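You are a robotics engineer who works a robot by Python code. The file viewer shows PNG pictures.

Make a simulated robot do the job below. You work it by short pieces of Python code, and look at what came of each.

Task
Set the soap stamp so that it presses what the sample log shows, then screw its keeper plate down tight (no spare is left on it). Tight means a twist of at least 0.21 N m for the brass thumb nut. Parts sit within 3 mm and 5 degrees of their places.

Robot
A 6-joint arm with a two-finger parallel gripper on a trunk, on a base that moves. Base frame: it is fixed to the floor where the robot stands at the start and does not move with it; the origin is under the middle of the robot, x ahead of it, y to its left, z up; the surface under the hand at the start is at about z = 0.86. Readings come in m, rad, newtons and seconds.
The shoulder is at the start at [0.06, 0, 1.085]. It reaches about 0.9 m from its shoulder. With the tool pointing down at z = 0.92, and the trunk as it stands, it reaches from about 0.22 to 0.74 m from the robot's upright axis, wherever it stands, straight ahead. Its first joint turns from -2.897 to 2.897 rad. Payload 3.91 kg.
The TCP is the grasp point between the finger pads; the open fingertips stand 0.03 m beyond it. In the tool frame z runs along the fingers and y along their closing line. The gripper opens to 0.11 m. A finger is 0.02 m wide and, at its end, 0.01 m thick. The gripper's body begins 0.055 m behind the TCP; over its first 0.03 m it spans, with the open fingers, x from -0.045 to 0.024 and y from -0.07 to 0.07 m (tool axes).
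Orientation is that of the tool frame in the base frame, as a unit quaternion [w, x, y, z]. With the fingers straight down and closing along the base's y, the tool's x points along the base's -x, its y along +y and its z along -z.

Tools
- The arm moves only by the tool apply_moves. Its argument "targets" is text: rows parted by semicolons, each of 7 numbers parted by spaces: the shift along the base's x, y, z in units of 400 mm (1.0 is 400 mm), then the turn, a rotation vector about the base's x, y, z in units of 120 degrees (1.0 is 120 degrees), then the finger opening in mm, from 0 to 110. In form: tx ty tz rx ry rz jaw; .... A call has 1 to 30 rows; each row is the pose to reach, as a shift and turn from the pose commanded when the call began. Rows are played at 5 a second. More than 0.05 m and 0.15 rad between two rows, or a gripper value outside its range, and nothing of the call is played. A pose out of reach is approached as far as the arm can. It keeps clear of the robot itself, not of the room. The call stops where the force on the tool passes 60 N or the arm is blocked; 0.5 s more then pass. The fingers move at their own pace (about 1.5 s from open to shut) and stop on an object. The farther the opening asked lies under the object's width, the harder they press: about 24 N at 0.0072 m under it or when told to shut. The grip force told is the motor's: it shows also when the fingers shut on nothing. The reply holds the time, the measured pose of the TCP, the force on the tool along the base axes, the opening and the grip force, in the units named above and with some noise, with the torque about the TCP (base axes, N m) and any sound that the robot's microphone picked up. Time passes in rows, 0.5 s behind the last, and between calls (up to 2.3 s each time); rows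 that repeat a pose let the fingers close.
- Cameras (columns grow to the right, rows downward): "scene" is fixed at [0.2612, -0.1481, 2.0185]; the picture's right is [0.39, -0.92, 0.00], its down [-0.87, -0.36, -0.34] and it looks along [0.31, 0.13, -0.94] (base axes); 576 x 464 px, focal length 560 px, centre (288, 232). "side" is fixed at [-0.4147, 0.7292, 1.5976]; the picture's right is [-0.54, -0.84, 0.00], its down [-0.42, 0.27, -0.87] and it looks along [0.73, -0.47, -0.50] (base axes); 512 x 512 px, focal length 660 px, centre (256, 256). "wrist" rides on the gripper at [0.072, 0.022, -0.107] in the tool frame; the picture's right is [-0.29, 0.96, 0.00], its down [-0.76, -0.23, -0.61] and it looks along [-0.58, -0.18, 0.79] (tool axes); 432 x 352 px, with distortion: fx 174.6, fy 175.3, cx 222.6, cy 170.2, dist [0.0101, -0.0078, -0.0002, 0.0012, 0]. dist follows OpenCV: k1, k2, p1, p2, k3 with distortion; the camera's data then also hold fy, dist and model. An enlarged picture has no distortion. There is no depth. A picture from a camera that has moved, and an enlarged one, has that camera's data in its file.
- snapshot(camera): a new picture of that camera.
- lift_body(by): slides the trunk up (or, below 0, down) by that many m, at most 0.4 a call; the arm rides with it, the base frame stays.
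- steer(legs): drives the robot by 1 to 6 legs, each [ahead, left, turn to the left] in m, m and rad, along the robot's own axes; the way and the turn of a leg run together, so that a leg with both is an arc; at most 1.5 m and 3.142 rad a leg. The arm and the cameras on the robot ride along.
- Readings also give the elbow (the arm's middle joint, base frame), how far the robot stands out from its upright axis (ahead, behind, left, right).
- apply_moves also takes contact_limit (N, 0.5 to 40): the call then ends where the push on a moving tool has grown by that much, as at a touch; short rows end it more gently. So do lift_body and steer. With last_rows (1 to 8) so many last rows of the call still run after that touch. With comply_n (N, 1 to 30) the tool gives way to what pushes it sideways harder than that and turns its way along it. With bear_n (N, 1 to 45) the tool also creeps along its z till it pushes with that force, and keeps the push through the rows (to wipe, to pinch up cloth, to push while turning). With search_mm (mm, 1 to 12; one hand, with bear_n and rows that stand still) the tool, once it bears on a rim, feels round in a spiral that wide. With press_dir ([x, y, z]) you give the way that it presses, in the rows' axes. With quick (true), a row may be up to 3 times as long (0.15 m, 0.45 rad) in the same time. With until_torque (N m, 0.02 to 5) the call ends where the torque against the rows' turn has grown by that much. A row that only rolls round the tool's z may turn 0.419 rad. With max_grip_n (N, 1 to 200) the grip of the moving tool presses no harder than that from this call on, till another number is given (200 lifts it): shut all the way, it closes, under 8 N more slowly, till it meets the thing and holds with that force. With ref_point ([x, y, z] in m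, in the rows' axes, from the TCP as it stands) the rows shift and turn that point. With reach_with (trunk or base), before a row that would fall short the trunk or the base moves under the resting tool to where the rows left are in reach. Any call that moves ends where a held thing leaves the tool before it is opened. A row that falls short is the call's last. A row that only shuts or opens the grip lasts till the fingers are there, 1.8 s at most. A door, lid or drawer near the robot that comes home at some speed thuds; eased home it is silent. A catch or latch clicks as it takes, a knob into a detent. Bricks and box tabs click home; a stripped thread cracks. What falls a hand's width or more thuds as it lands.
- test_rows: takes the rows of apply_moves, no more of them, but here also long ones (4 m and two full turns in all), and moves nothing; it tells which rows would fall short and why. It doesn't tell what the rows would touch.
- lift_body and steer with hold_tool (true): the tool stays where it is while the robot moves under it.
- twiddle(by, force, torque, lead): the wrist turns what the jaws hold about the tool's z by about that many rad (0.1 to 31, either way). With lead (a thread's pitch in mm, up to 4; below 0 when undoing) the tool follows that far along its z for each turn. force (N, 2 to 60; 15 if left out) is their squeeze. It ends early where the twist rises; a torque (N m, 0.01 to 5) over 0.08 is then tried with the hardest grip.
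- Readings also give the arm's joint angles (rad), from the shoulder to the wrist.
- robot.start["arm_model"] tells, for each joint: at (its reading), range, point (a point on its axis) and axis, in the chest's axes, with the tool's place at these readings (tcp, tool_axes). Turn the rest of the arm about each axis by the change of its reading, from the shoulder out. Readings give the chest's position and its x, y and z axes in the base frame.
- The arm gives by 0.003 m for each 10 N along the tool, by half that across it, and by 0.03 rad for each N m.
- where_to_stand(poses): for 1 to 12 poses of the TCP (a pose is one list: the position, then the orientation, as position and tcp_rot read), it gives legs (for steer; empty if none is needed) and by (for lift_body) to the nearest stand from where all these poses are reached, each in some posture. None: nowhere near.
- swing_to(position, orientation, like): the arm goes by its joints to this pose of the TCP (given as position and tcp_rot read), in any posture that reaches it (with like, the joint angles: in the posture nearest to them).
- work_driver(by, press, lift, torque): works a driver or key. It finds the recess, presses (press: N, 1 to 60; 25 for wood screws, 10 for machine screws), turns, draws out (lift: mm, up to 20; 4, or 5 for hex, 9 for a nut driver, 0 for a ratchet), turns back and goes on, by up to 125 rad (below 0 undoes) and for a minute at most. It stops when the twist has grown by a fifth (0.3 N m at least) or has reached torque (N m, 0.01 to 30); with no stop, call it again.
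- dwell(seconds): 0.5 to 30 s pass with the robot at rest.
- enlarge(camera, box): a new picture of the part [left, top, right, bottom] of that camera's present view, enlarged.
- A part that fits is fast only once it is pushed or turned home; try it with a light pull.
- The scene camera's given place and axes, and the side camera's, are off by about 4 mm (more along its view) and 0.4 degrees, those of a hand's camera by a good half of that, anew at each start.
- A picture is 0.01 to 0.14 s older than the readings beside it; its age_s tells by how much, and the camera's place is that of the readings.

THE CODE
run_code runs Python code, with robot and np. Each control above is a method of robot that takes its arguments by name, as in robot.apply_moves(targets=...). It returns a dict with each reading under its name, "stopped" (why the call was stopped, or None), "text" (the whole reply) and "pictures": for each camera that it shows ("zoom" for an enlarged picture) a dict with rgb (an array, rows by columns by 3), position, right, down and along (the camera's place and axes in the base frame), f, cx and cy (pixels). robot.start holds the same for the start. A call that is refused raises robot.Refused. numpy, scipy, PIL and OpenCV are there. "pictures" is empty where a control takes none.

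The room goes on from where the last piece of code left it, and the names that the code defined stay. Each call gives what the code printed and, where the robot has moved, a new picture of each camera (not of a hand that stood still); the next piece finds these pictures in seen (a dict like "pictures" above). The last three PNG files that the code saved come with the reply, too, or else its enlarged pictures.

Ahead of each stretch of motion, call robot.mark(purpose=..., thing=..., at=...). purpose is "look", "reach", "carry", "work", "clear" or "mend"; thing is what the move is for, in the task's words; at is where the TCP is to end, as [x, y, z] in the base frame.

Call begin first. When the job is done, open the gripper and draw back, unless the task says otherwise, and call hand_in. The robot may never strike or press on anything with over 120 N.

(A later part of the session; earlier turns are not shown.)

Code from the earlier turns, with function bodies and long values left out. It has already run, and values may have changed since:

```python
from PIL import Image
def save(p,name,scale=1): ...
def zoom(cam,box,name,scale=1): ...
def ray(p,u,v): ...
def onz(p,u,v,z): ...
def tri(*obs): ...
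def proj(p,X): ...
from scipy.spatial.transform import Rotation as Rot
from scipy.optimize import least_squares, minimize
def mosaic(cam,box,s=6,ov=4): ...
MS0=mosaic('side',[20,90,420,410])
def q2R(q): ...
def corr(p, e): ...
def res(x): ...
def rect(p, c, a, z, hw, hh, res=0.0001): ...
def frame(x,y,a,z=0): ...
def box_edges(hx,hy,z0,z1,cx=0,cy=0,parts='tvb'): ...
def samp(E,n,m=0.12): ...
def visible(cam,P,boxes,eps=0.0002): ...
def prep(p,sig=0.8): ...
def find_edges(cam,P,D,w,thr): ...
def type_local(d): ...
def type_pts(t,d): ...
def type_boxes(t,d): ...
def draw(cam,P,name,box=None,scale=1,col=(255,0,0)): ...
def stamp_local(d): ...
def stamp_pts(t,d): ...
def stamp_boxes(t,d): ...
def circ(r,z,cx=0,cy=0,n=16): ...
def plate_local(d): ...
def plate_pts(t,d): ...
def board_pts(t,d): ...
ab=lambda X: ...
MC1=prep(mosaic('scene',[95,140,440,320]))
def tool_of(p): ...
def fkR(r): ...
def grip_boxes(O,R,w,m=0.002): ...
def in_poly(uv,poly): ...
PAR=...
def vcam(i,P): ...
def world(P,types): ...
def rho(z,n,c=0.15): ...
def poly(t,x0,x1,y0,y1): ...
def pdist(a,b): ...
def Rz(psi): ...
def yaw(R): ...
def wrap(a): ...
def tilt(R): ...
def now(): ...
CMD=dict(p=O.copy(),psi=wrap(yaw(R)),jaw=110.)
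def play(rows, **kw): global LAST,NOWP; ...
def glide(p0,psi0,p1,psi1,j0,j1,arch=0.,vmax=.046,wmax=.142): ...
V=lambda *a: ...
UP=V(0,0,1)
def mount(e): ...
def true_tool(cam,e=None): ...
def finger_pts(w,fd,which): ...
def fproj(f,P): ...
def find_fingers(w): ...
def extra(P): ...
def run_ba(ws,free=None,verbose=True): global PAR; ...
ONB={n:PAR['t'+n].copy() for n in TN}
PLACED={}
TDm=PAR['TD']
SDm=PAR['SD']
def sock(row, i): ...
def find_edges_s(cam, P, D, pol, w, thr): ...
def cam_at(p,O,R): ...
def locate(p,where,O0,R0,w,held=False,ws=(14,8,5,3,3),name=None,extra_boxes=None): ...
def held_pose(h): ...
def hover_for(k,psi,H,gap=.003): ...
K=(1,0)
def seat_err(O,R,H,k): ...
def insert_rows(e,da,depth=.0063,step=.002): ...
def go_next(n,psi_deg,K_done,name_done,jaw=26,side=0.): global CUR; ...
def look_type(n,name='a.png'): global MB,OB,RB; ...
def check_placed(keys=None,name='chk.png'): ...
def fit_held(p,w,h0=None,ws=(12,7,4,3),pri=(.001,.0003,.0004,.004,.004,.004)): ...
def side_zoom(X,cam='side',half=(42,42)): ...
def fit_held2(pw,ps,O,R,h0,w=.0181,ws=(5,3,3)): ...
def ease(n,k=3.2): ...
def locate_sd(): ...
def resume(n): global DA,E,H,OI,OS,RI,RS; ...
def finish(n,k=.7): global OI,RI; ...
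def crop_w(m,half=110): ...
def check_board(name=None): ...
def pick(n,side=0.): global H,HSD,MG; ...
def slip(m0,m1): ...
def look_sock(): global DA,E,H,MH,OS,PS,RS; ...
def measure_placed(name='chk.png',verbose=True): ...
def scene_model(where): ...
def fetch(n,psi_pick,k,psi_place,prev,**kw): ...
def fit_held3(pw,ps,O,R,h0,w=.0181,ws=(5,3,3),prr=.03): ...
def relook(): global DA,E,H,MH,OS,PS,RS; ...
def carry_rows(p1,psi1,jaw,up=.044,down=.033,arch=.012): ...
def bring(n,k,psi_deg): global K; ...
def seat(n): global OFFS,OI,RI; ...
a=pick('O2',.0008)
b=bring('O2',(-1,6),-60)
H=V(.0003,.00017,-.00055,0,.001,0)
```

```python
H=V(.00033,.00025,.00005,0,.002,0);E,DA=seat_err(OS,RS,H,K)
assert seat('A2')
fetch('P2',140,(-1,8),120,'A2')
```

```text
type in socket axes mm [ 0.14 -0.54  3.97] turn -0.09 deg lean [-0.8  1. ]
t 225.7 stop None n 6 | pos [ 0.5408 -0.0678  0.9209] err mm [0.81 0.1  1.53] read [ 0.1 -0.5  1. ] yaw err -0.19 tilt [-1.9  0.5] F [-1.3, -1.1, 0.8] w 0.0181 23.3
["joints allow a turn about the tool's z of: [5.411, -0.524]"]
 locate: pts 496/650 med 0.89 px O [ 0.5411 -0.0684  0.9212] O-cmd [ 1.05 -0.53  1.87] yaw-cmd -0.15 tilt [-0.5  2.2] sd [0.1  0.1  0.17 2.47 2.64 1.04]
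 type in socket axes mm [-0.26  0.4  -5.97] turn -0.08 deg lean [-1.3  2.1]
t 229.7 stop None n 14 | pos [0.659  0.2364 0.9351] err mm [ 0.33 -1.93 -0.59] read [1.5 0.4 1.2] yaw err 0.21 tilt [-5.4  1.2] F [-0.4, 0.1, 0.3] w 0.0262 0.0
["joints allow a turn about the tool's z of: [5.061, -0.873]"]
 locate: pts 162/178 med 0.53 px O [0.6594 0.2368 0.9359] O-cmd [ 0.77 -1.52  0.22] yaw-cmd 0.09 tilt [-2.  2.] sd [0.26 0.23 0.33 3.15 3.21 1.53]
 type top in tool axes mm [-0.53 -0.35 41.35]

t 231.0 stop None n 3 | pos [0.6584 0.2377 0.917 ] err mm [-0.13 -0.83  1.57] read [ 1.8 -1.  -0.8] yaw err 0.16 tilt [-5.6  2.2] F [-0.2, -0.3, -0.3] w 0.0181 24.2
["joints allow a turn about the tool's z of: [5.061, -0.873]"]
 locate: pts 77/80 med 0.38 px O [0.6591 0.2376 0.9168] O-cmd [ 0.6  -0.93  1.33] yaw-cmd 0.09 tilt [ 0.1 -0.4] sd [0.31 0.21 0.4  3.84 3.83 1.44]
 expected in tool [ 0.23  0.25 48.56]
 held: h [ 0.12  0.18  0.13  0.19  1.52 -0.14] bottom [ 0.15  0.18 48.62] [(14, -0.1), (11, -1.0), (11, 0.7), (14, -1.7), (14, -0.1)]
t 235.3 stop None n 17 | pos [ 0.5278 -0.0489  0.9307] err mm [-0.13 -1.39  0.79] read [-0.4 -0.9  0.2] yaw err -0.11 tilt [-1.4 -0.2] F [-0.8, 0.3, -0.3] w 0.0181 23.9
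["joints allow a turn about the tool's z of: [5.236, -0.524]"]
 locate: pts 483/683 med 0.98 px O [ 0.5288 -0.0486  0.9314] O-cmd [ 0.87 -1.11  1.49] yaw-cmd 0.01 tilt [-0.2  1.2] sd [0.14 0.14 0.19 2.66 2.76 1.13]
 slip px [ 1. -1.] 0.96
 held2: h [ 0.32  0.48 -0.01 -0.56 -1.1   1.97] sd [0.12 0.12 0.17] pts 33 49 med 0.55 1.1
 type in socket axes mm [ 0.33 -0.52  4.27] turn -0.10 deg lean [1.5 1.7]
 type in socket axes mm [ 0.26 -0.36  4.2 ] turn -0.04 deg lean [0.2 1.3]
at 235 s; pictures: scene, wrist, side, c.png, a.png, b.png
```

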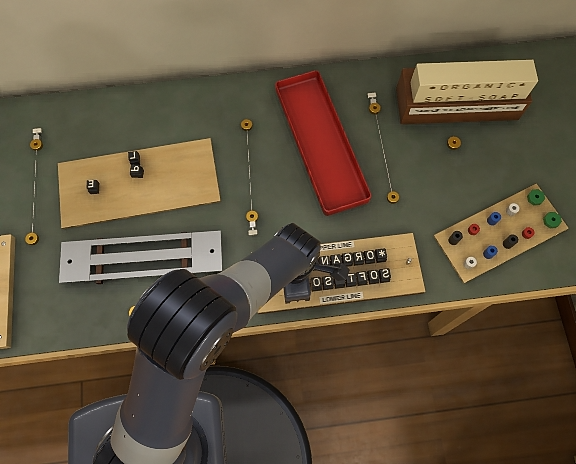

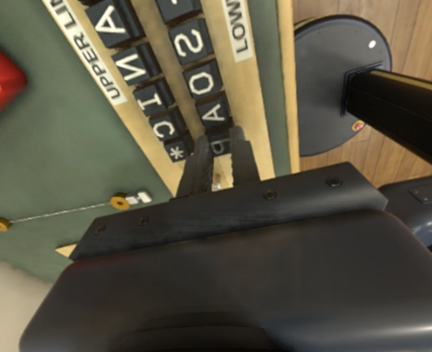

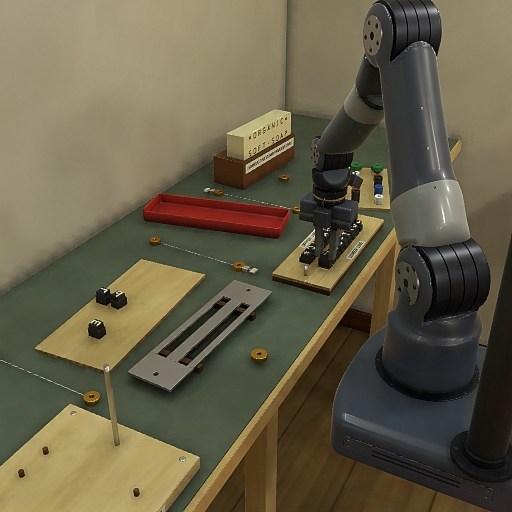

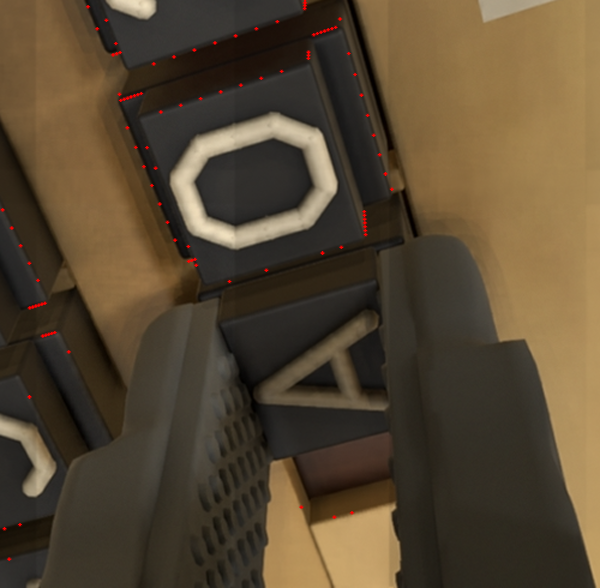

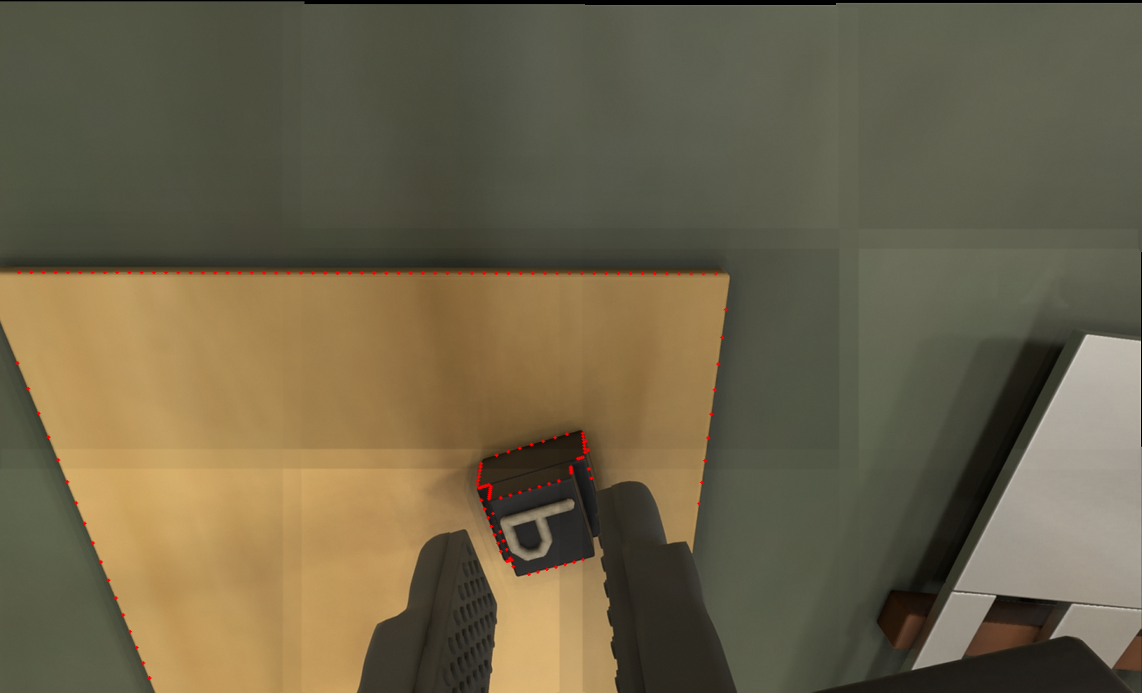

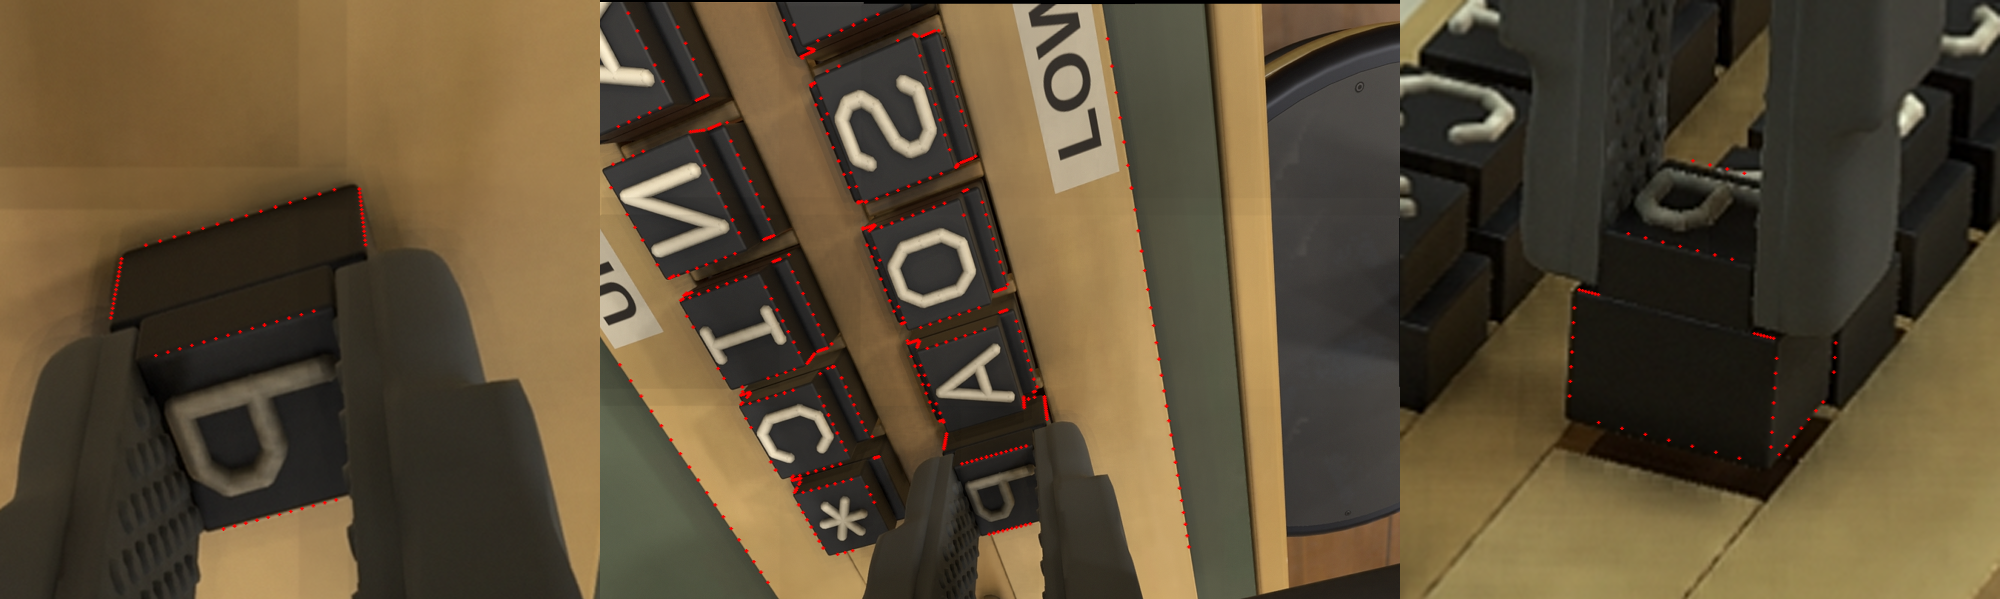

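```python
assert seat('P2')
PLACED[K]='P2'
PT=PAR['PT'];PDm=PAR['PD'];ZP=PDm[2]-.011+.03
p0,psi0=CMD['p'].copy(),CMD['psi'];psi=PT[2]+np.pi/2;OFFP=V(.0005,-.001,.0015);hov=V(PT[0],PT[1],.932)-OFFP
rows=[(p0,psi0,26),(p0+UP*.012,psi0,26),(p0+UP*.032,psi0,26)]+glide(p0+UP*.032,psi0,hov+UP*.014,psi,106,106,arch=.018)+[(hov,psi,106)]
robot.mark(purpose="reach",thing="the keeper plate",at=[PT[0],PT[1],ZP])
play(rows)
measure_placed()
_sm2=scene_model
def plate_model(n=40):
    L,W,zt,sl,sh,ro,hx,hr=PDm
    P1,D1=samp(box_edges(L/2,W/2,0,0,parts='t'),n*2,.02);P2,D2=samp(box_edges(sl/2,sh/2,0,0,0,ro,parts='t')+box_edges(sl/2,sh/2,0,0,0,-ro,parts='t'),n,.04)
    c1=circ(hr,0,hx,n=24);c2=circ(hr,0,-hx,n=24)
    return np.vstack([P1,P2,c1[0],c2[0]]),np.vstack([D1,D2,c1[1],c2[1]]),np.r_[np.ones(len(P1)),-np.ones(len(P2)+48)]
def scene_model(where):
    if where!='plate':return _sm2(where)
    P,D,pol=plate_model();O,A=frame(*PT,PDm[2]);(P2,D2,pol2,ist2),b=_sm2('board')
    return (np.vstack([O+P@A.T,P2]),np.vstack([D@A.T,D2]),np.r_[pol,pol2],np.r_[0*pol,ist2]),b
MB=prep(mosaic('wrist',[40,0,400,190]),1.2)
OB,RB,Pv=locate(MB,'plate',CMD['p']+OFFP,Rz(CMD['psi']),.106)
print(RB.T@(V(PT[0],PT[1],PDm[2])-OB)*1000)
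draw(cam_at(MB,OB,RB),Pv,'a.png',box=[0,0,2160,1140],scale=.7);
```

```text
t 236.8 stop None n 6 | pos [ 0.528  -0.0475  0.9219] err mm [-0.01 -0.34  2.66] read [ 2.1 -0.7 -1. ] yaw err -0.03 tilt [-1.7  1.6] F [-0.5, -1.0, 0.1] w 0.0181 24.0
["joints allow a turn about the tool's z of: [5.236, -0.524]"]
 locate: pts 465/638 med 1.04 px O [ 0.5293 -0.0483  0.9215] O-cmd [ 1.22 -1.08  2.23] yaw-cmd -0.04 tilt [-0.1  2. ] sd [0.11 0.12 0.19 2.81 2.82 1.18]
 type in socket axes mm [ 0.21  0.2  -5.71] turn -0.06 deg lean [0.8 2. ]
t 240.7 stop None n 14 | pos [0.4661 0.2749 0.9317] err mm [-0.59 -0.52  1.15] read [1.3 0.1 0. ] yaw err -0.23 tilt [-3.8  2.5] F [1.2, 0.3, -0.7] w 0.1062 0.0
["joints allow a turn about the tool's z of: [4.363, -1.571]"]
*1 [0.  0.3] 0.9; O1 [-0.5 -0.5] 1.1; R [-0.5 -0.5] 0.8; G [0.2 0.3] 1.2; A1 [ 0.  -0.4] 0.6; N [-0.2 -0.4] 0.6; I [-0.2 -0.4] 0.7; C [ 0.1 -0. ] -0.3; *2 [-0.3 -0.4] -1.0; S2 [-0.2  0.5] 0.4; O3 [-0.5  0.5] 0.5; F [-0.4  0.3] 1.0; T [ 0.  -0.2] 0.7; - [ 0.2 -0.3] 0.5; S1 [ 0.5 -0.2] 0.8; O2 [0.1 0.6] 0.8; A2 [-0.2  0.6] 0.5; P2 [-0.5  0.5] -2.1; 
 locate: pts 246/300 med 0.49 px O [0.4662 0.2743 0.9318] O-cmd [-0.44 -1.11  1.27] yaw-cmd -0.14 tilt [-4.2 -0. ] sd [0.19 0.38 0.26 2.58 2.1  1.33]
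[ 0.1338 -0.9874 53.0624]
at 241 s; pictures: scene, wrist, side, c.png, chk.png, a.png
```

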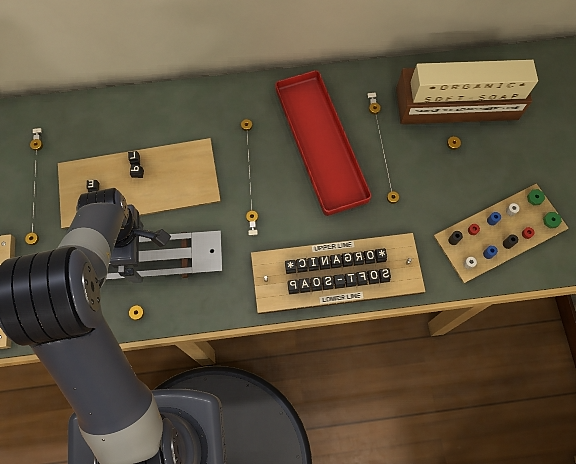

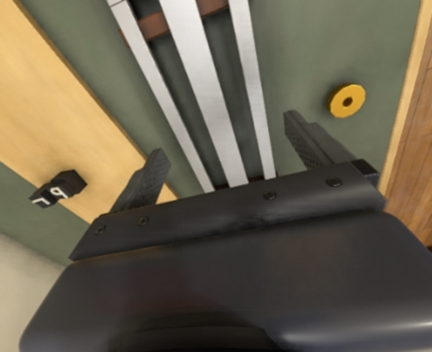

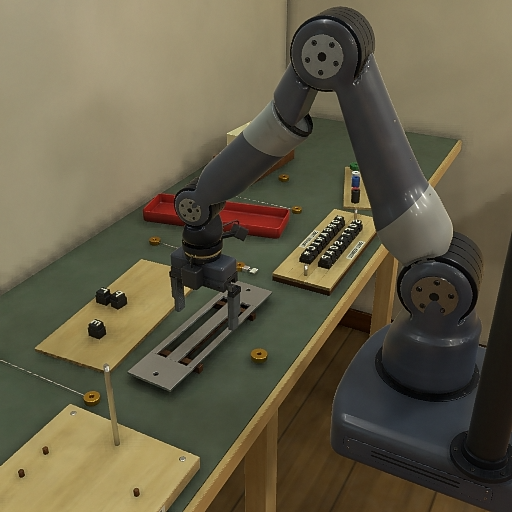

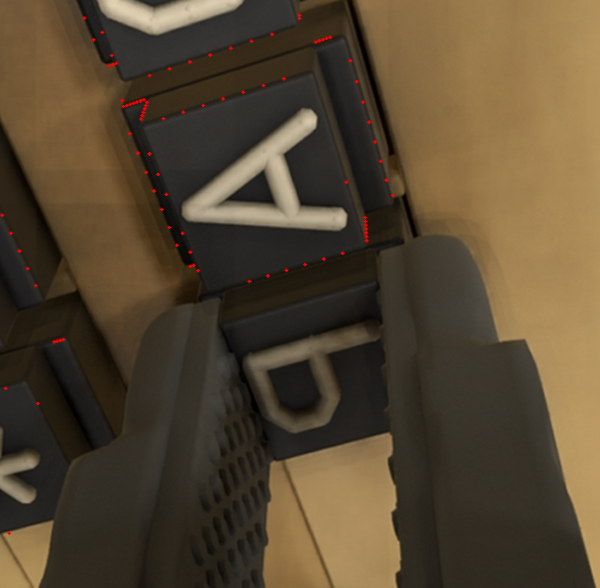

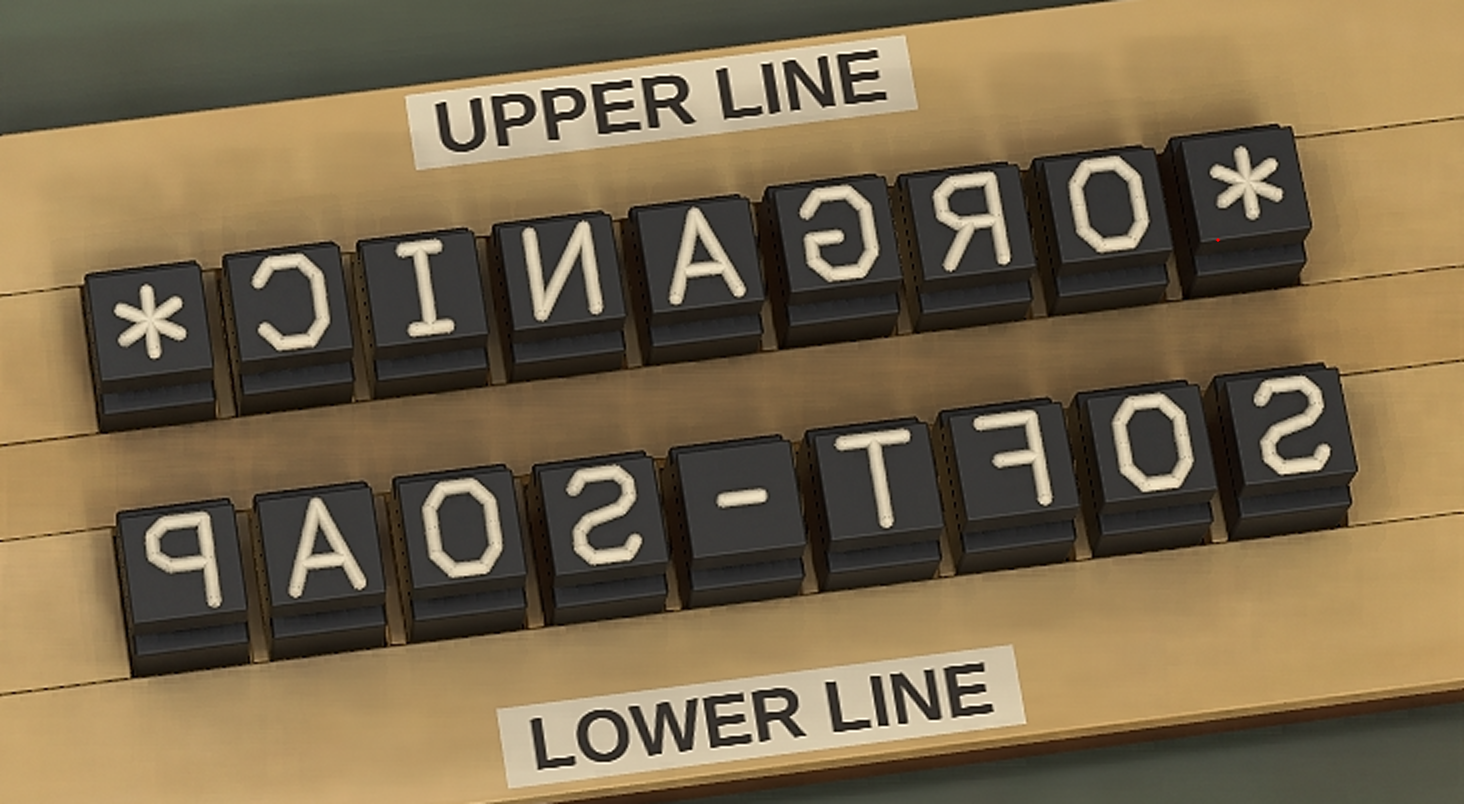

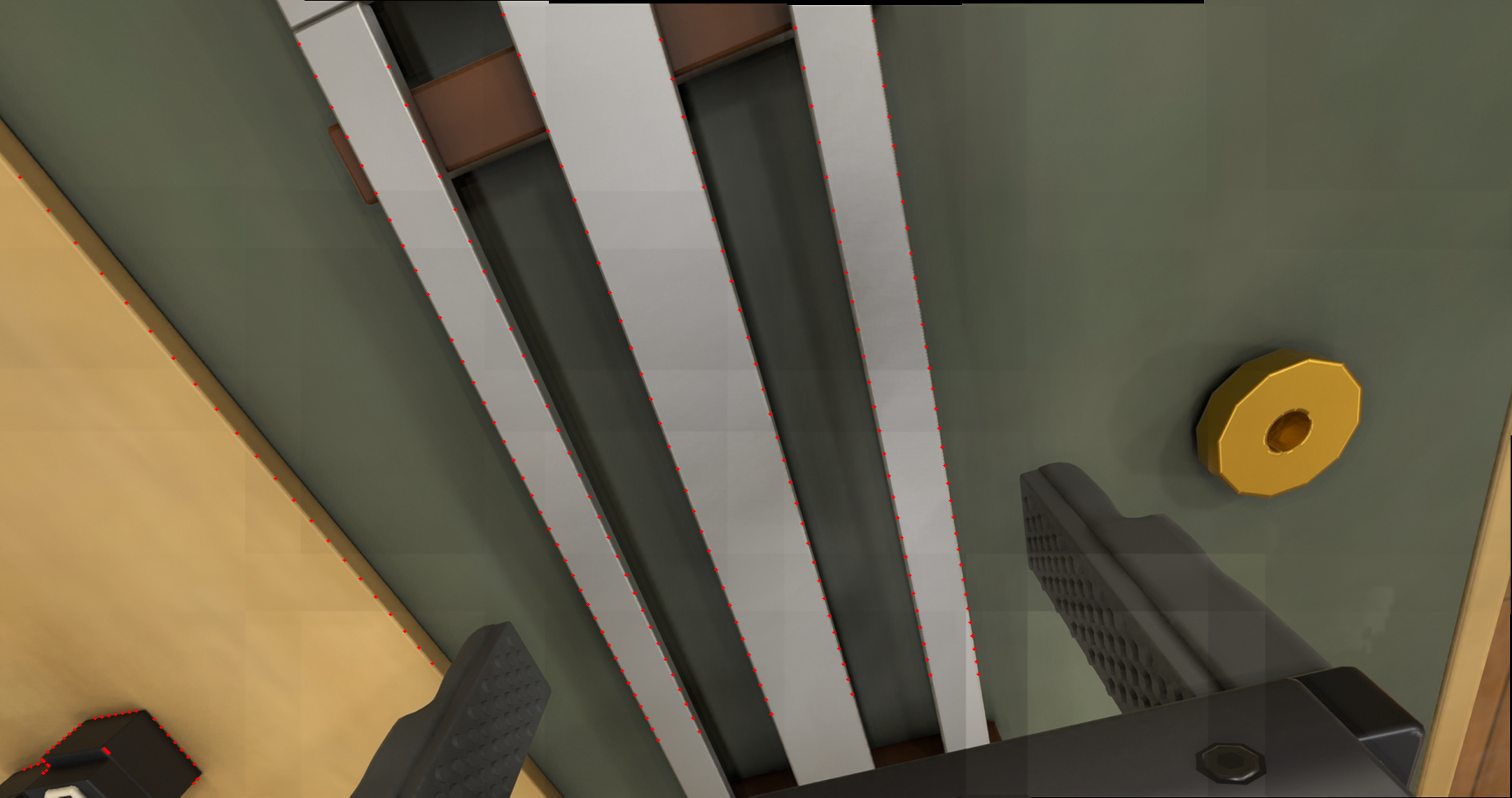

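```python
MNUT=MB;ONUT=(OB.copy(),RB.copy())
off=OB-CMD['p'];off=off+(OFFP-off)*.3
g=V(PT[0],PT[1],ZP)-off;psi=CMD['psi']+.5*wrap(2*(PT[2]-np.pi/2-yaw(RB)))/2
robot.mark(purpose="reach",thing="the keeper plate",at=[PT[0],PT[1],ZP])
r=play([(g+UP*.02,psi,106),(g+UP*.006,psi,106),(g,psi,106),(g,psi,75)])
MG=prep(mosaic('wrist',[40,0,400,190]),1.2)
OG,RG,Pv=locate(MG,'plate',CMD['p']+off,Rz(CMD['psi']),.089)
print(RG.T@(V(PT[0],PT[1],PDm[2])-OG)*1000)
draw(cam_at(MG,OG,RG),Pv,'a.png',box=[0,0,2160,1140],scale=.7)
ms=prep(mosaic('side',[122,255,285,400]));save(ms,'b.png',1.2)
```

```text
t 242.4 stop None n 4 | pos [0.4678 0.2742 0.898 ] err mm [ 0.5  -1.28  1.68] read [ 0.5 -0.9 -0.5] yaw err -0.25 tilt [-6.4  1.4] F [0.7, -0.2, 0.2] w 0.0897 24.6
["joints allow a turn about the tool's z of: [4.363, -1.571]"]
 locate: pts 147/162 med 0.75 px O [0.4666 0.2758 0.8979] O-cmd [-0.73  0.24  1.49] yaw-cmd -0.18 tilt [ 0.  -2.8] sd [0.77 1.57 0.27 3.08 2.82 1.8 ]
[ 1.4077  0.1399 19.1485]
at 242 s; pictures: scene, wrist, side, a.png, b.png
```

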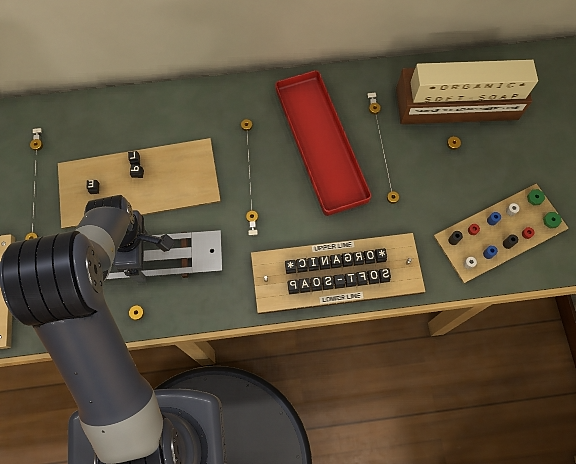

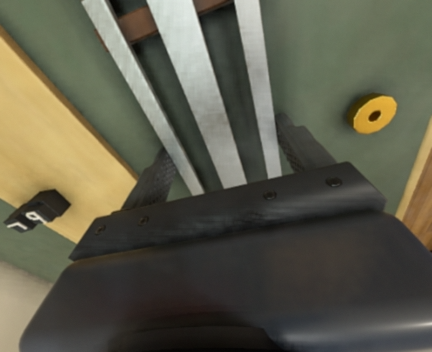

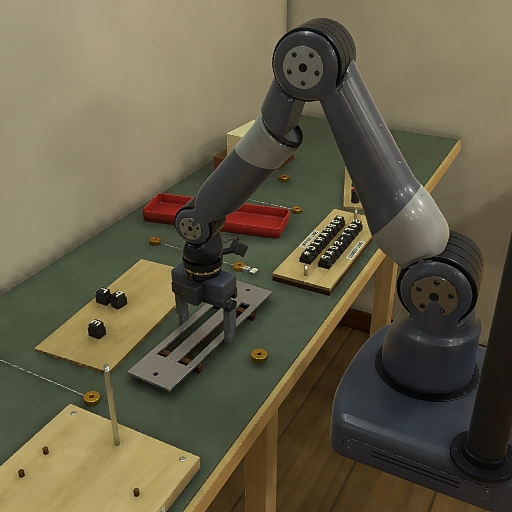

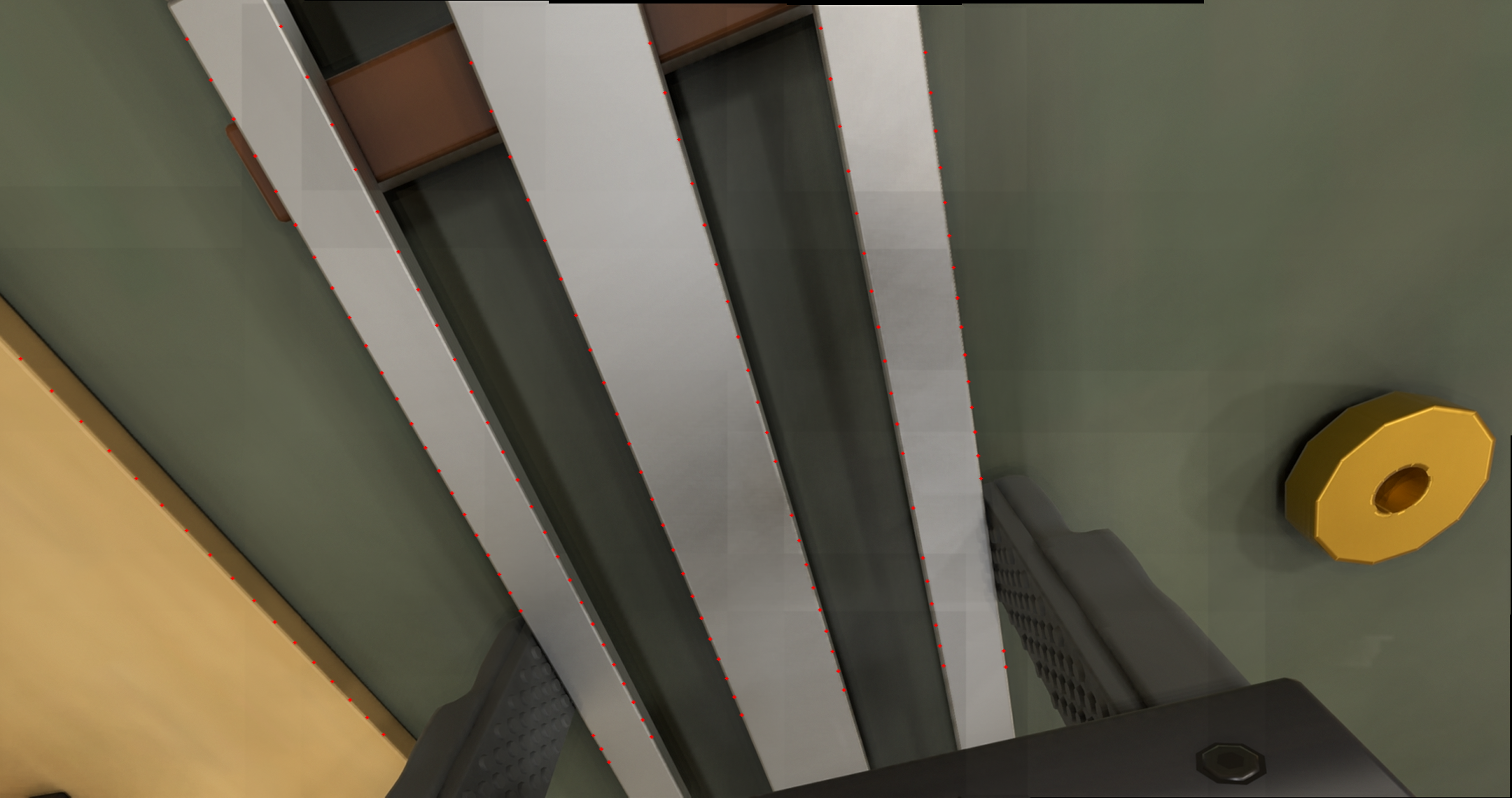

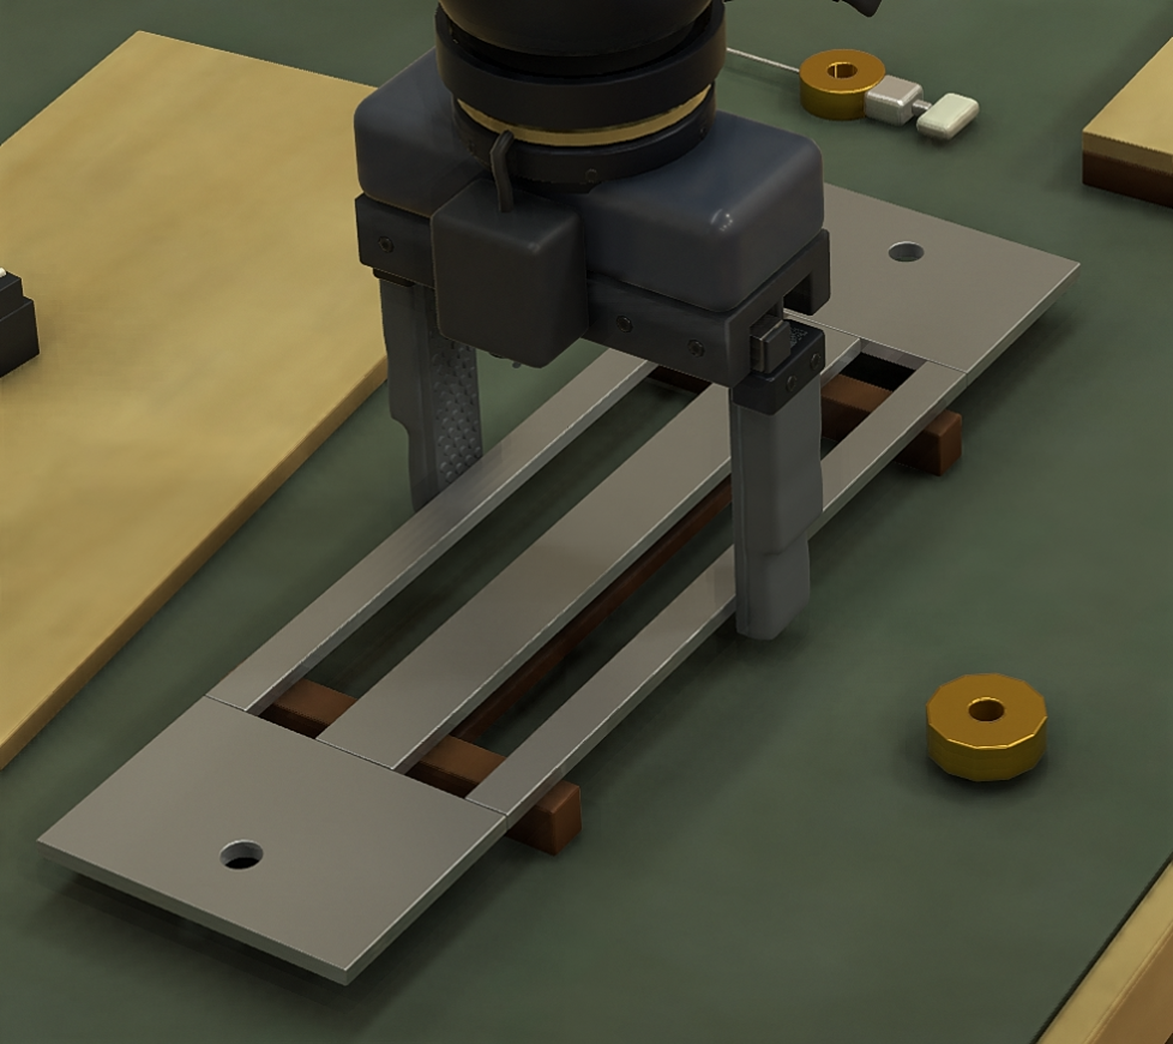

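```python
ST=PAR['ST'];p0,psi0=CMD['p'].copy(),CMD['psi'];psi1=ST[2]+np.pi/2
OFFS=V(.001,-.0008,.0015)
p1=V(ST[0],ST[1],.9345)-OFFS
rows=[(p0+UP*z,psi0,75) for z in(.004,.014,.032,.052)]+glide(p0+UP*.052,psi0,p1+UP*.02,psi1,75,75,arch=.012,vmax=.036)+[(p1+UP*z,psi1,75) for z in(.011,.004,.001,0)]
robot.mark(purpose="carry",thing="the keeper plate",at=[ST[0],ST[1],.913])
r=play(rows);print(r['ft_torque'])
def plate_views():
    global PC,PSS,PW
    PC=prep(mosaic('scene',[246,225,432,316]));PSS=prep(mosaic('side',[270,180,392,292]));PW=prep(mosaic('wrist',[90,0,340,190]),1.2)
plate_views()
save(PC,'a.png',1.4);save(PSS,'b.png',1.7);save(PW,'c.png',.8)
```

```text
t 247.6 stop None n 22 | pos [ 0.5944 -0.1184  0.9352] err mm [-0.33  1.48  2.17] read [ 2.5 -1.6  0.2] yaw err 0.08 tilt [-1.3 -2.1] F [-0.1, 1.0, -3.5] w 0.0897 24.1
["joints allow a turn about the tool's z of: [5.411, -0.524]"]
[-0.01, 0.0, 0.0]
at 248 s; pictures: scene, wrist, side, a.png, b.png, c.png
```

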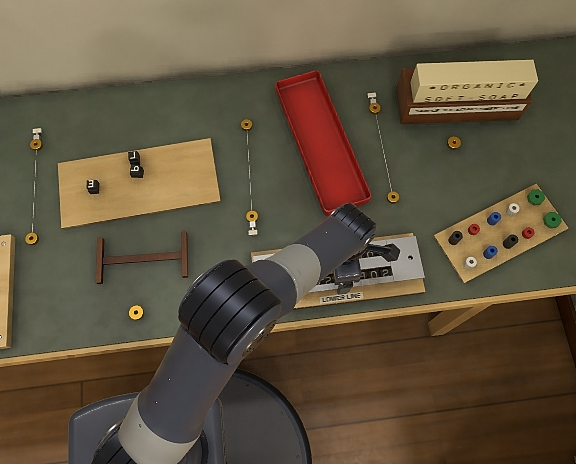

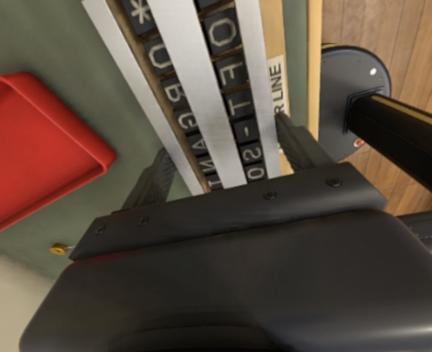

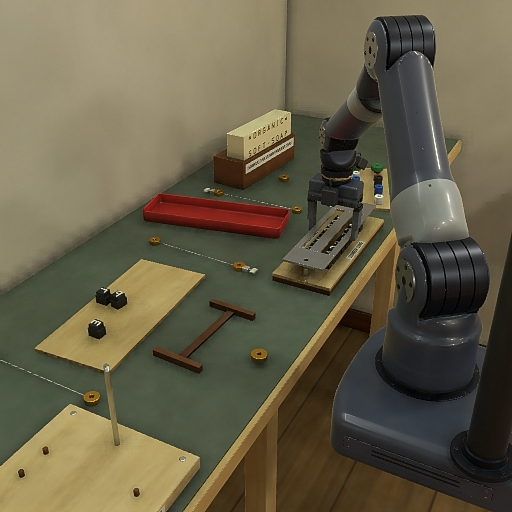

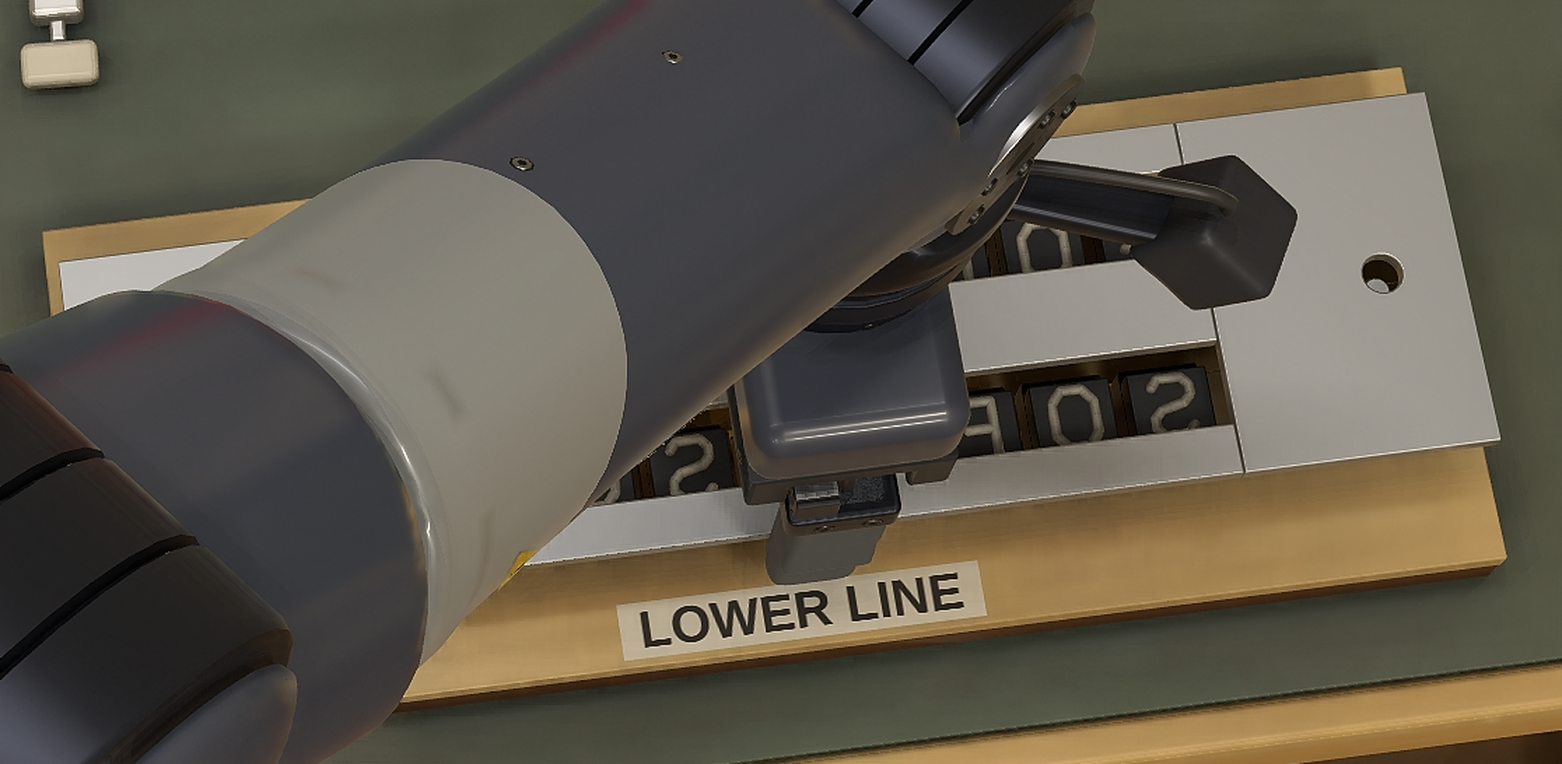

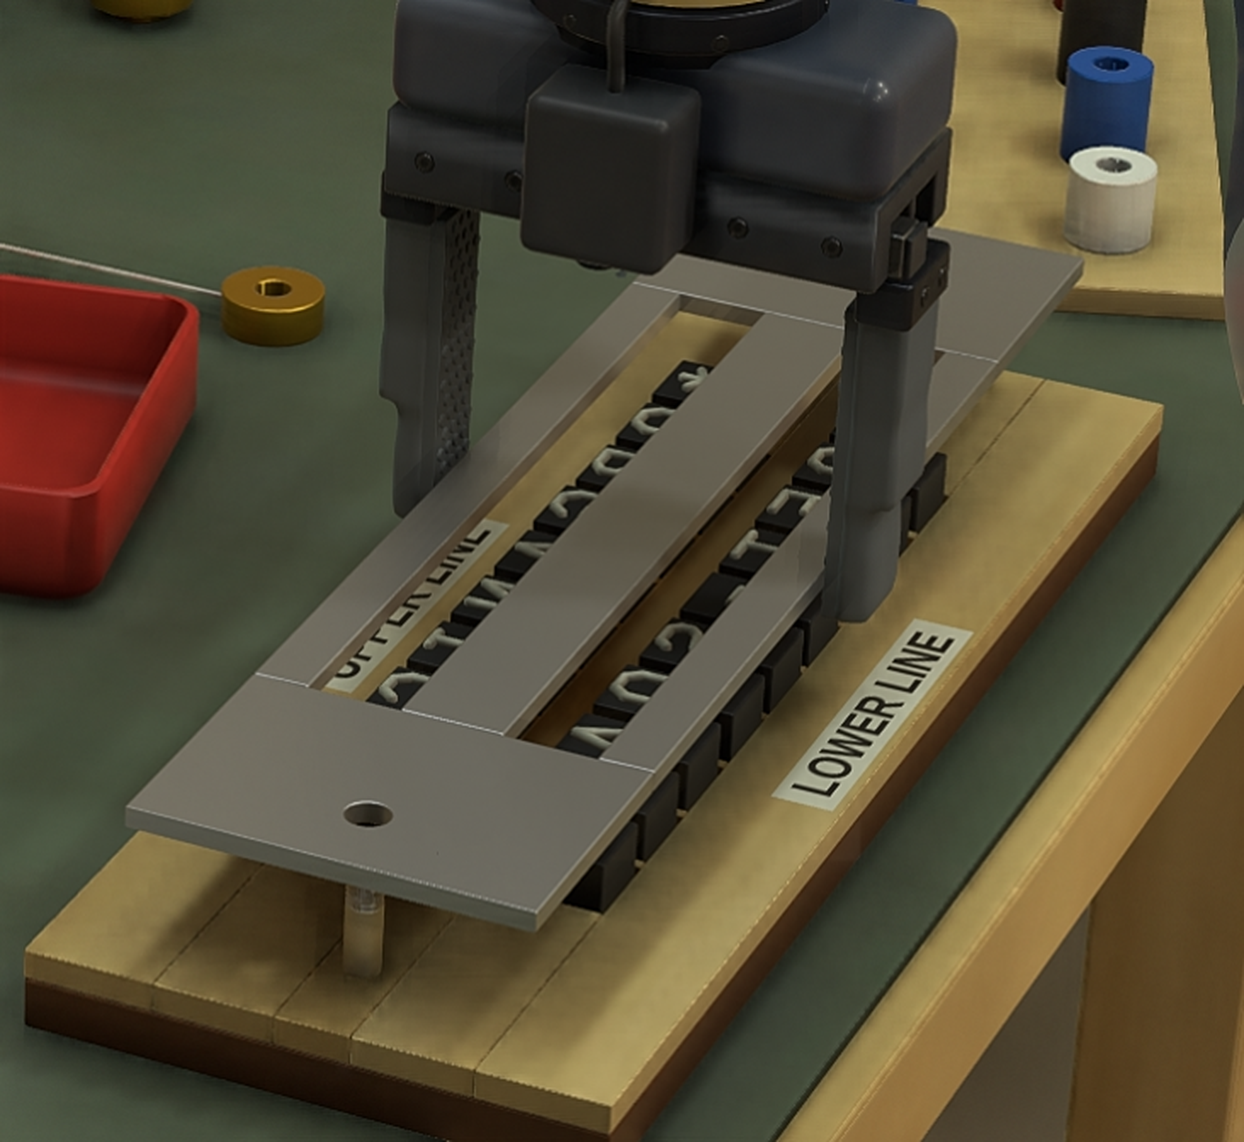

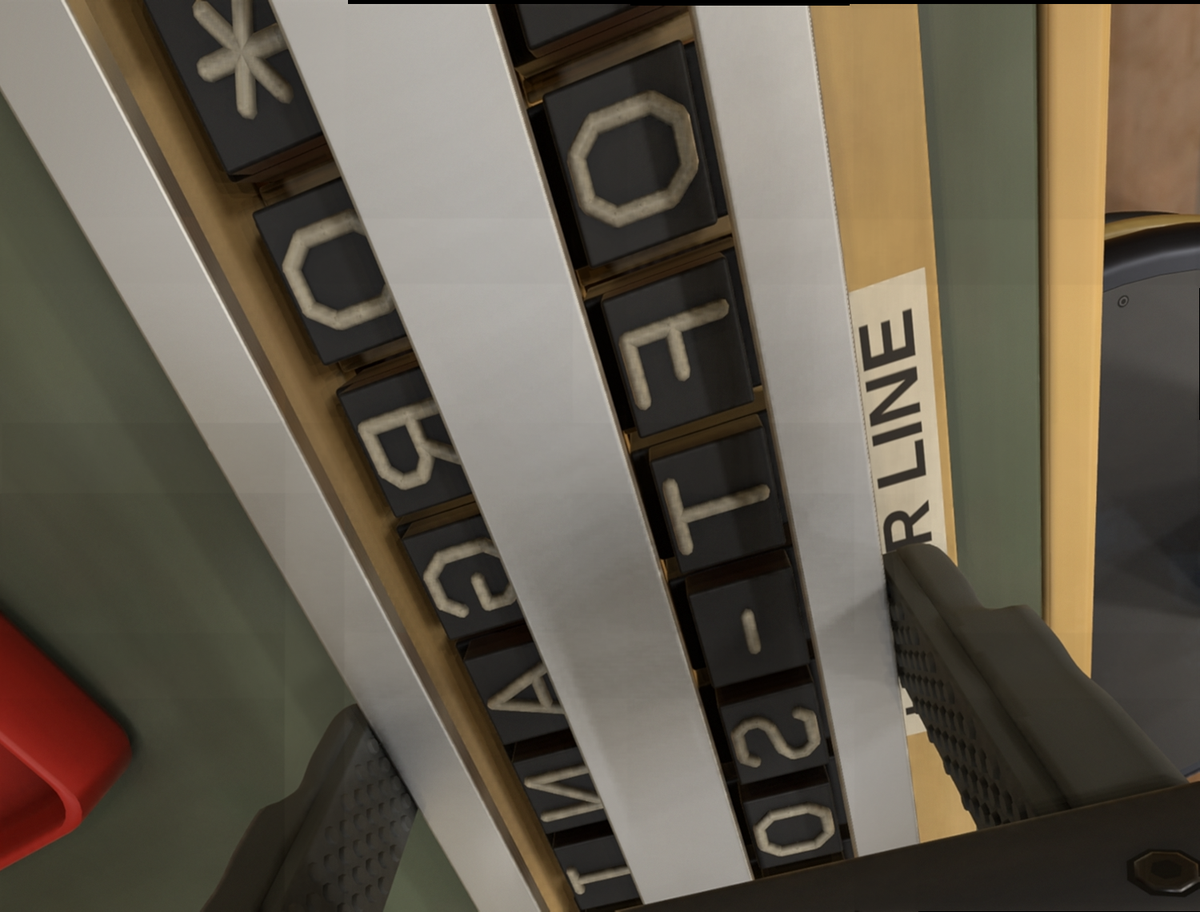

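```python
MASKC=np.array([(0,320),(130,280),(250,225),(380,150),(600,-10),(1110,-10),(1090,130),(1250,140),(1310,215),(1270,320),(1185,320),(1120,255),(985,290),(980,440),(950,500),(905,600),(760,600),(725,500),(720,420),(590,530),(430,690),(350,770),(0,770)])/1.4
MASKS=np.array([(370,0),(970,0),(960,340),(935,480),(905,630),(820,630),(825,310),(690,270),(650,290),(510,260),(485,240),(480,460),(400,530),(370,400)])/1.7
SO,SA=frame(*ST,0)
def plate_frame(x):return SO+SA@V(x[0],x[1],0)+UP*x[2],SA@Rot.from_rotvec(x[3:]).as_matrix()
def fit_plate(x,masks=(MASKC,MASKS),ws=(7,4,3,2),tool=None,name='a.png'):
    L,W=PDm[:2];P,D,pol=plate_model(30);P2,D2=samp(box_edges(L/2,W/2,-.004,0,parts='b'),30,.03);nt=len(P);P=np.vstack([P,P2]);D=np.vstack([D,D2])
    cams=[corr(PC,PAR['EC']),corr(PSS,PAR['ES'])];x0=x.copy()
    Ps,Ds=stamp_pts(ST,SDm)
    for w in ws:
        O,A=plate_frame(x);X=O+P@A.T;obs=[]
        for cam,m in zip(cams,masks):
            q,nn,ok,b=find_edges(cam,X,D@A.T,w,10);ok&=visible(cam,X,[(O,A,(-L/2,-W/2,-.0042),(L/2,W/2,0))])&~in_poly(proj(cam,X),m);obs.append((q,nn,ok))
        def f(x):
            O,A=plate_frame(x);X=O+P@A.T
            return np.concatenate([((proj(c,X)-q)*nn).sum(1)[ok] for c,(q,nn,ok) in zip(cams,obs)]+[(x-x0)/V(.005,.005,.005,.02,.02,.02)])
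        s=least_squares(f,x,x_scale=1e-3,loss='soft_l1',f_scale=.4);x=s.x
    O,A=plate_frame(x);X=O+P@A.T
    print(' plate in stamp axes: mm',np.round(x[:3]*1000,2),'mrad',np.round(x[3:]*1000,2),'pts',[int(o[2].sum()) for o in obs],'med %.2f'%np.median(np.abs(s.fun[:-6])))
    for sg in(-1,1):print('  hole',sg,np.round((SA.T@(O+A@V(sg*.15,0,-.004)-SO)-V(sg*.15,0,0))*1000,2))
    a=draw(cams[0],X[obs[0][2]],None,box=[0,0,1116,546],scale=1.2);b=draw(cams[1],X[obs[1][2]],None,box=[0,100,732,672],scale=1.2)
    Image.fromarray(a).save(name);Image.fromarray(b).save('b.png')
    return x
XP=fit_plate(V(0,0,.9158,0,0,0))
XP=fit_plate(XP,ws=(3,2))
# the studs, from the earlier pictures
for nm,obs in(('R',[(corr(MC1,PAR['EC']),1510.5/.8,574.5/.8),(corr(MS0,PAR['ES']),1210/.6,430/.6),(vcam(3,PAR),309/.8,629/.8)]),('L',[(corr(MC1,PAR['EC']),819/.8,660/.8),(corr(MS0,PAR['ES']),1028/.6,630/.6),(vcam(3,PAR),652/.8,292/.8),(vcam(4,PAR),492/.8,355/.8)])):
    X,e=tri(*obs);print(nm,SA.T@(X-SO)*1000,e)
```

```text
plate in stamp axes: mm [ -0.6    0.48 915.23] mrad [4.97 2.05 4.37] pts [198, 405] med 0.25
  hole -1 [ -0.61  -0.16 911.54]
  hole 1 [ -0.61   1.15 910.92]
 plate in stamp axes: mm [ -0.6    0.48 915.23] mrad [5.   2.05 4.37] pts [198, 406] med 0.26
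  hole -1 [ -0.61  -0.16 911.54]
  hole 1 [ -0.61   1.15 910.92]
R [149.9363   0.0862 901.9162] [0.3, 0.6, 0.6]
L [-150.2607   -0.0054  903.1855] [0.3, 0.6, 0.2, 0.5]
at 248 s; pictures: a.png, b.png
```

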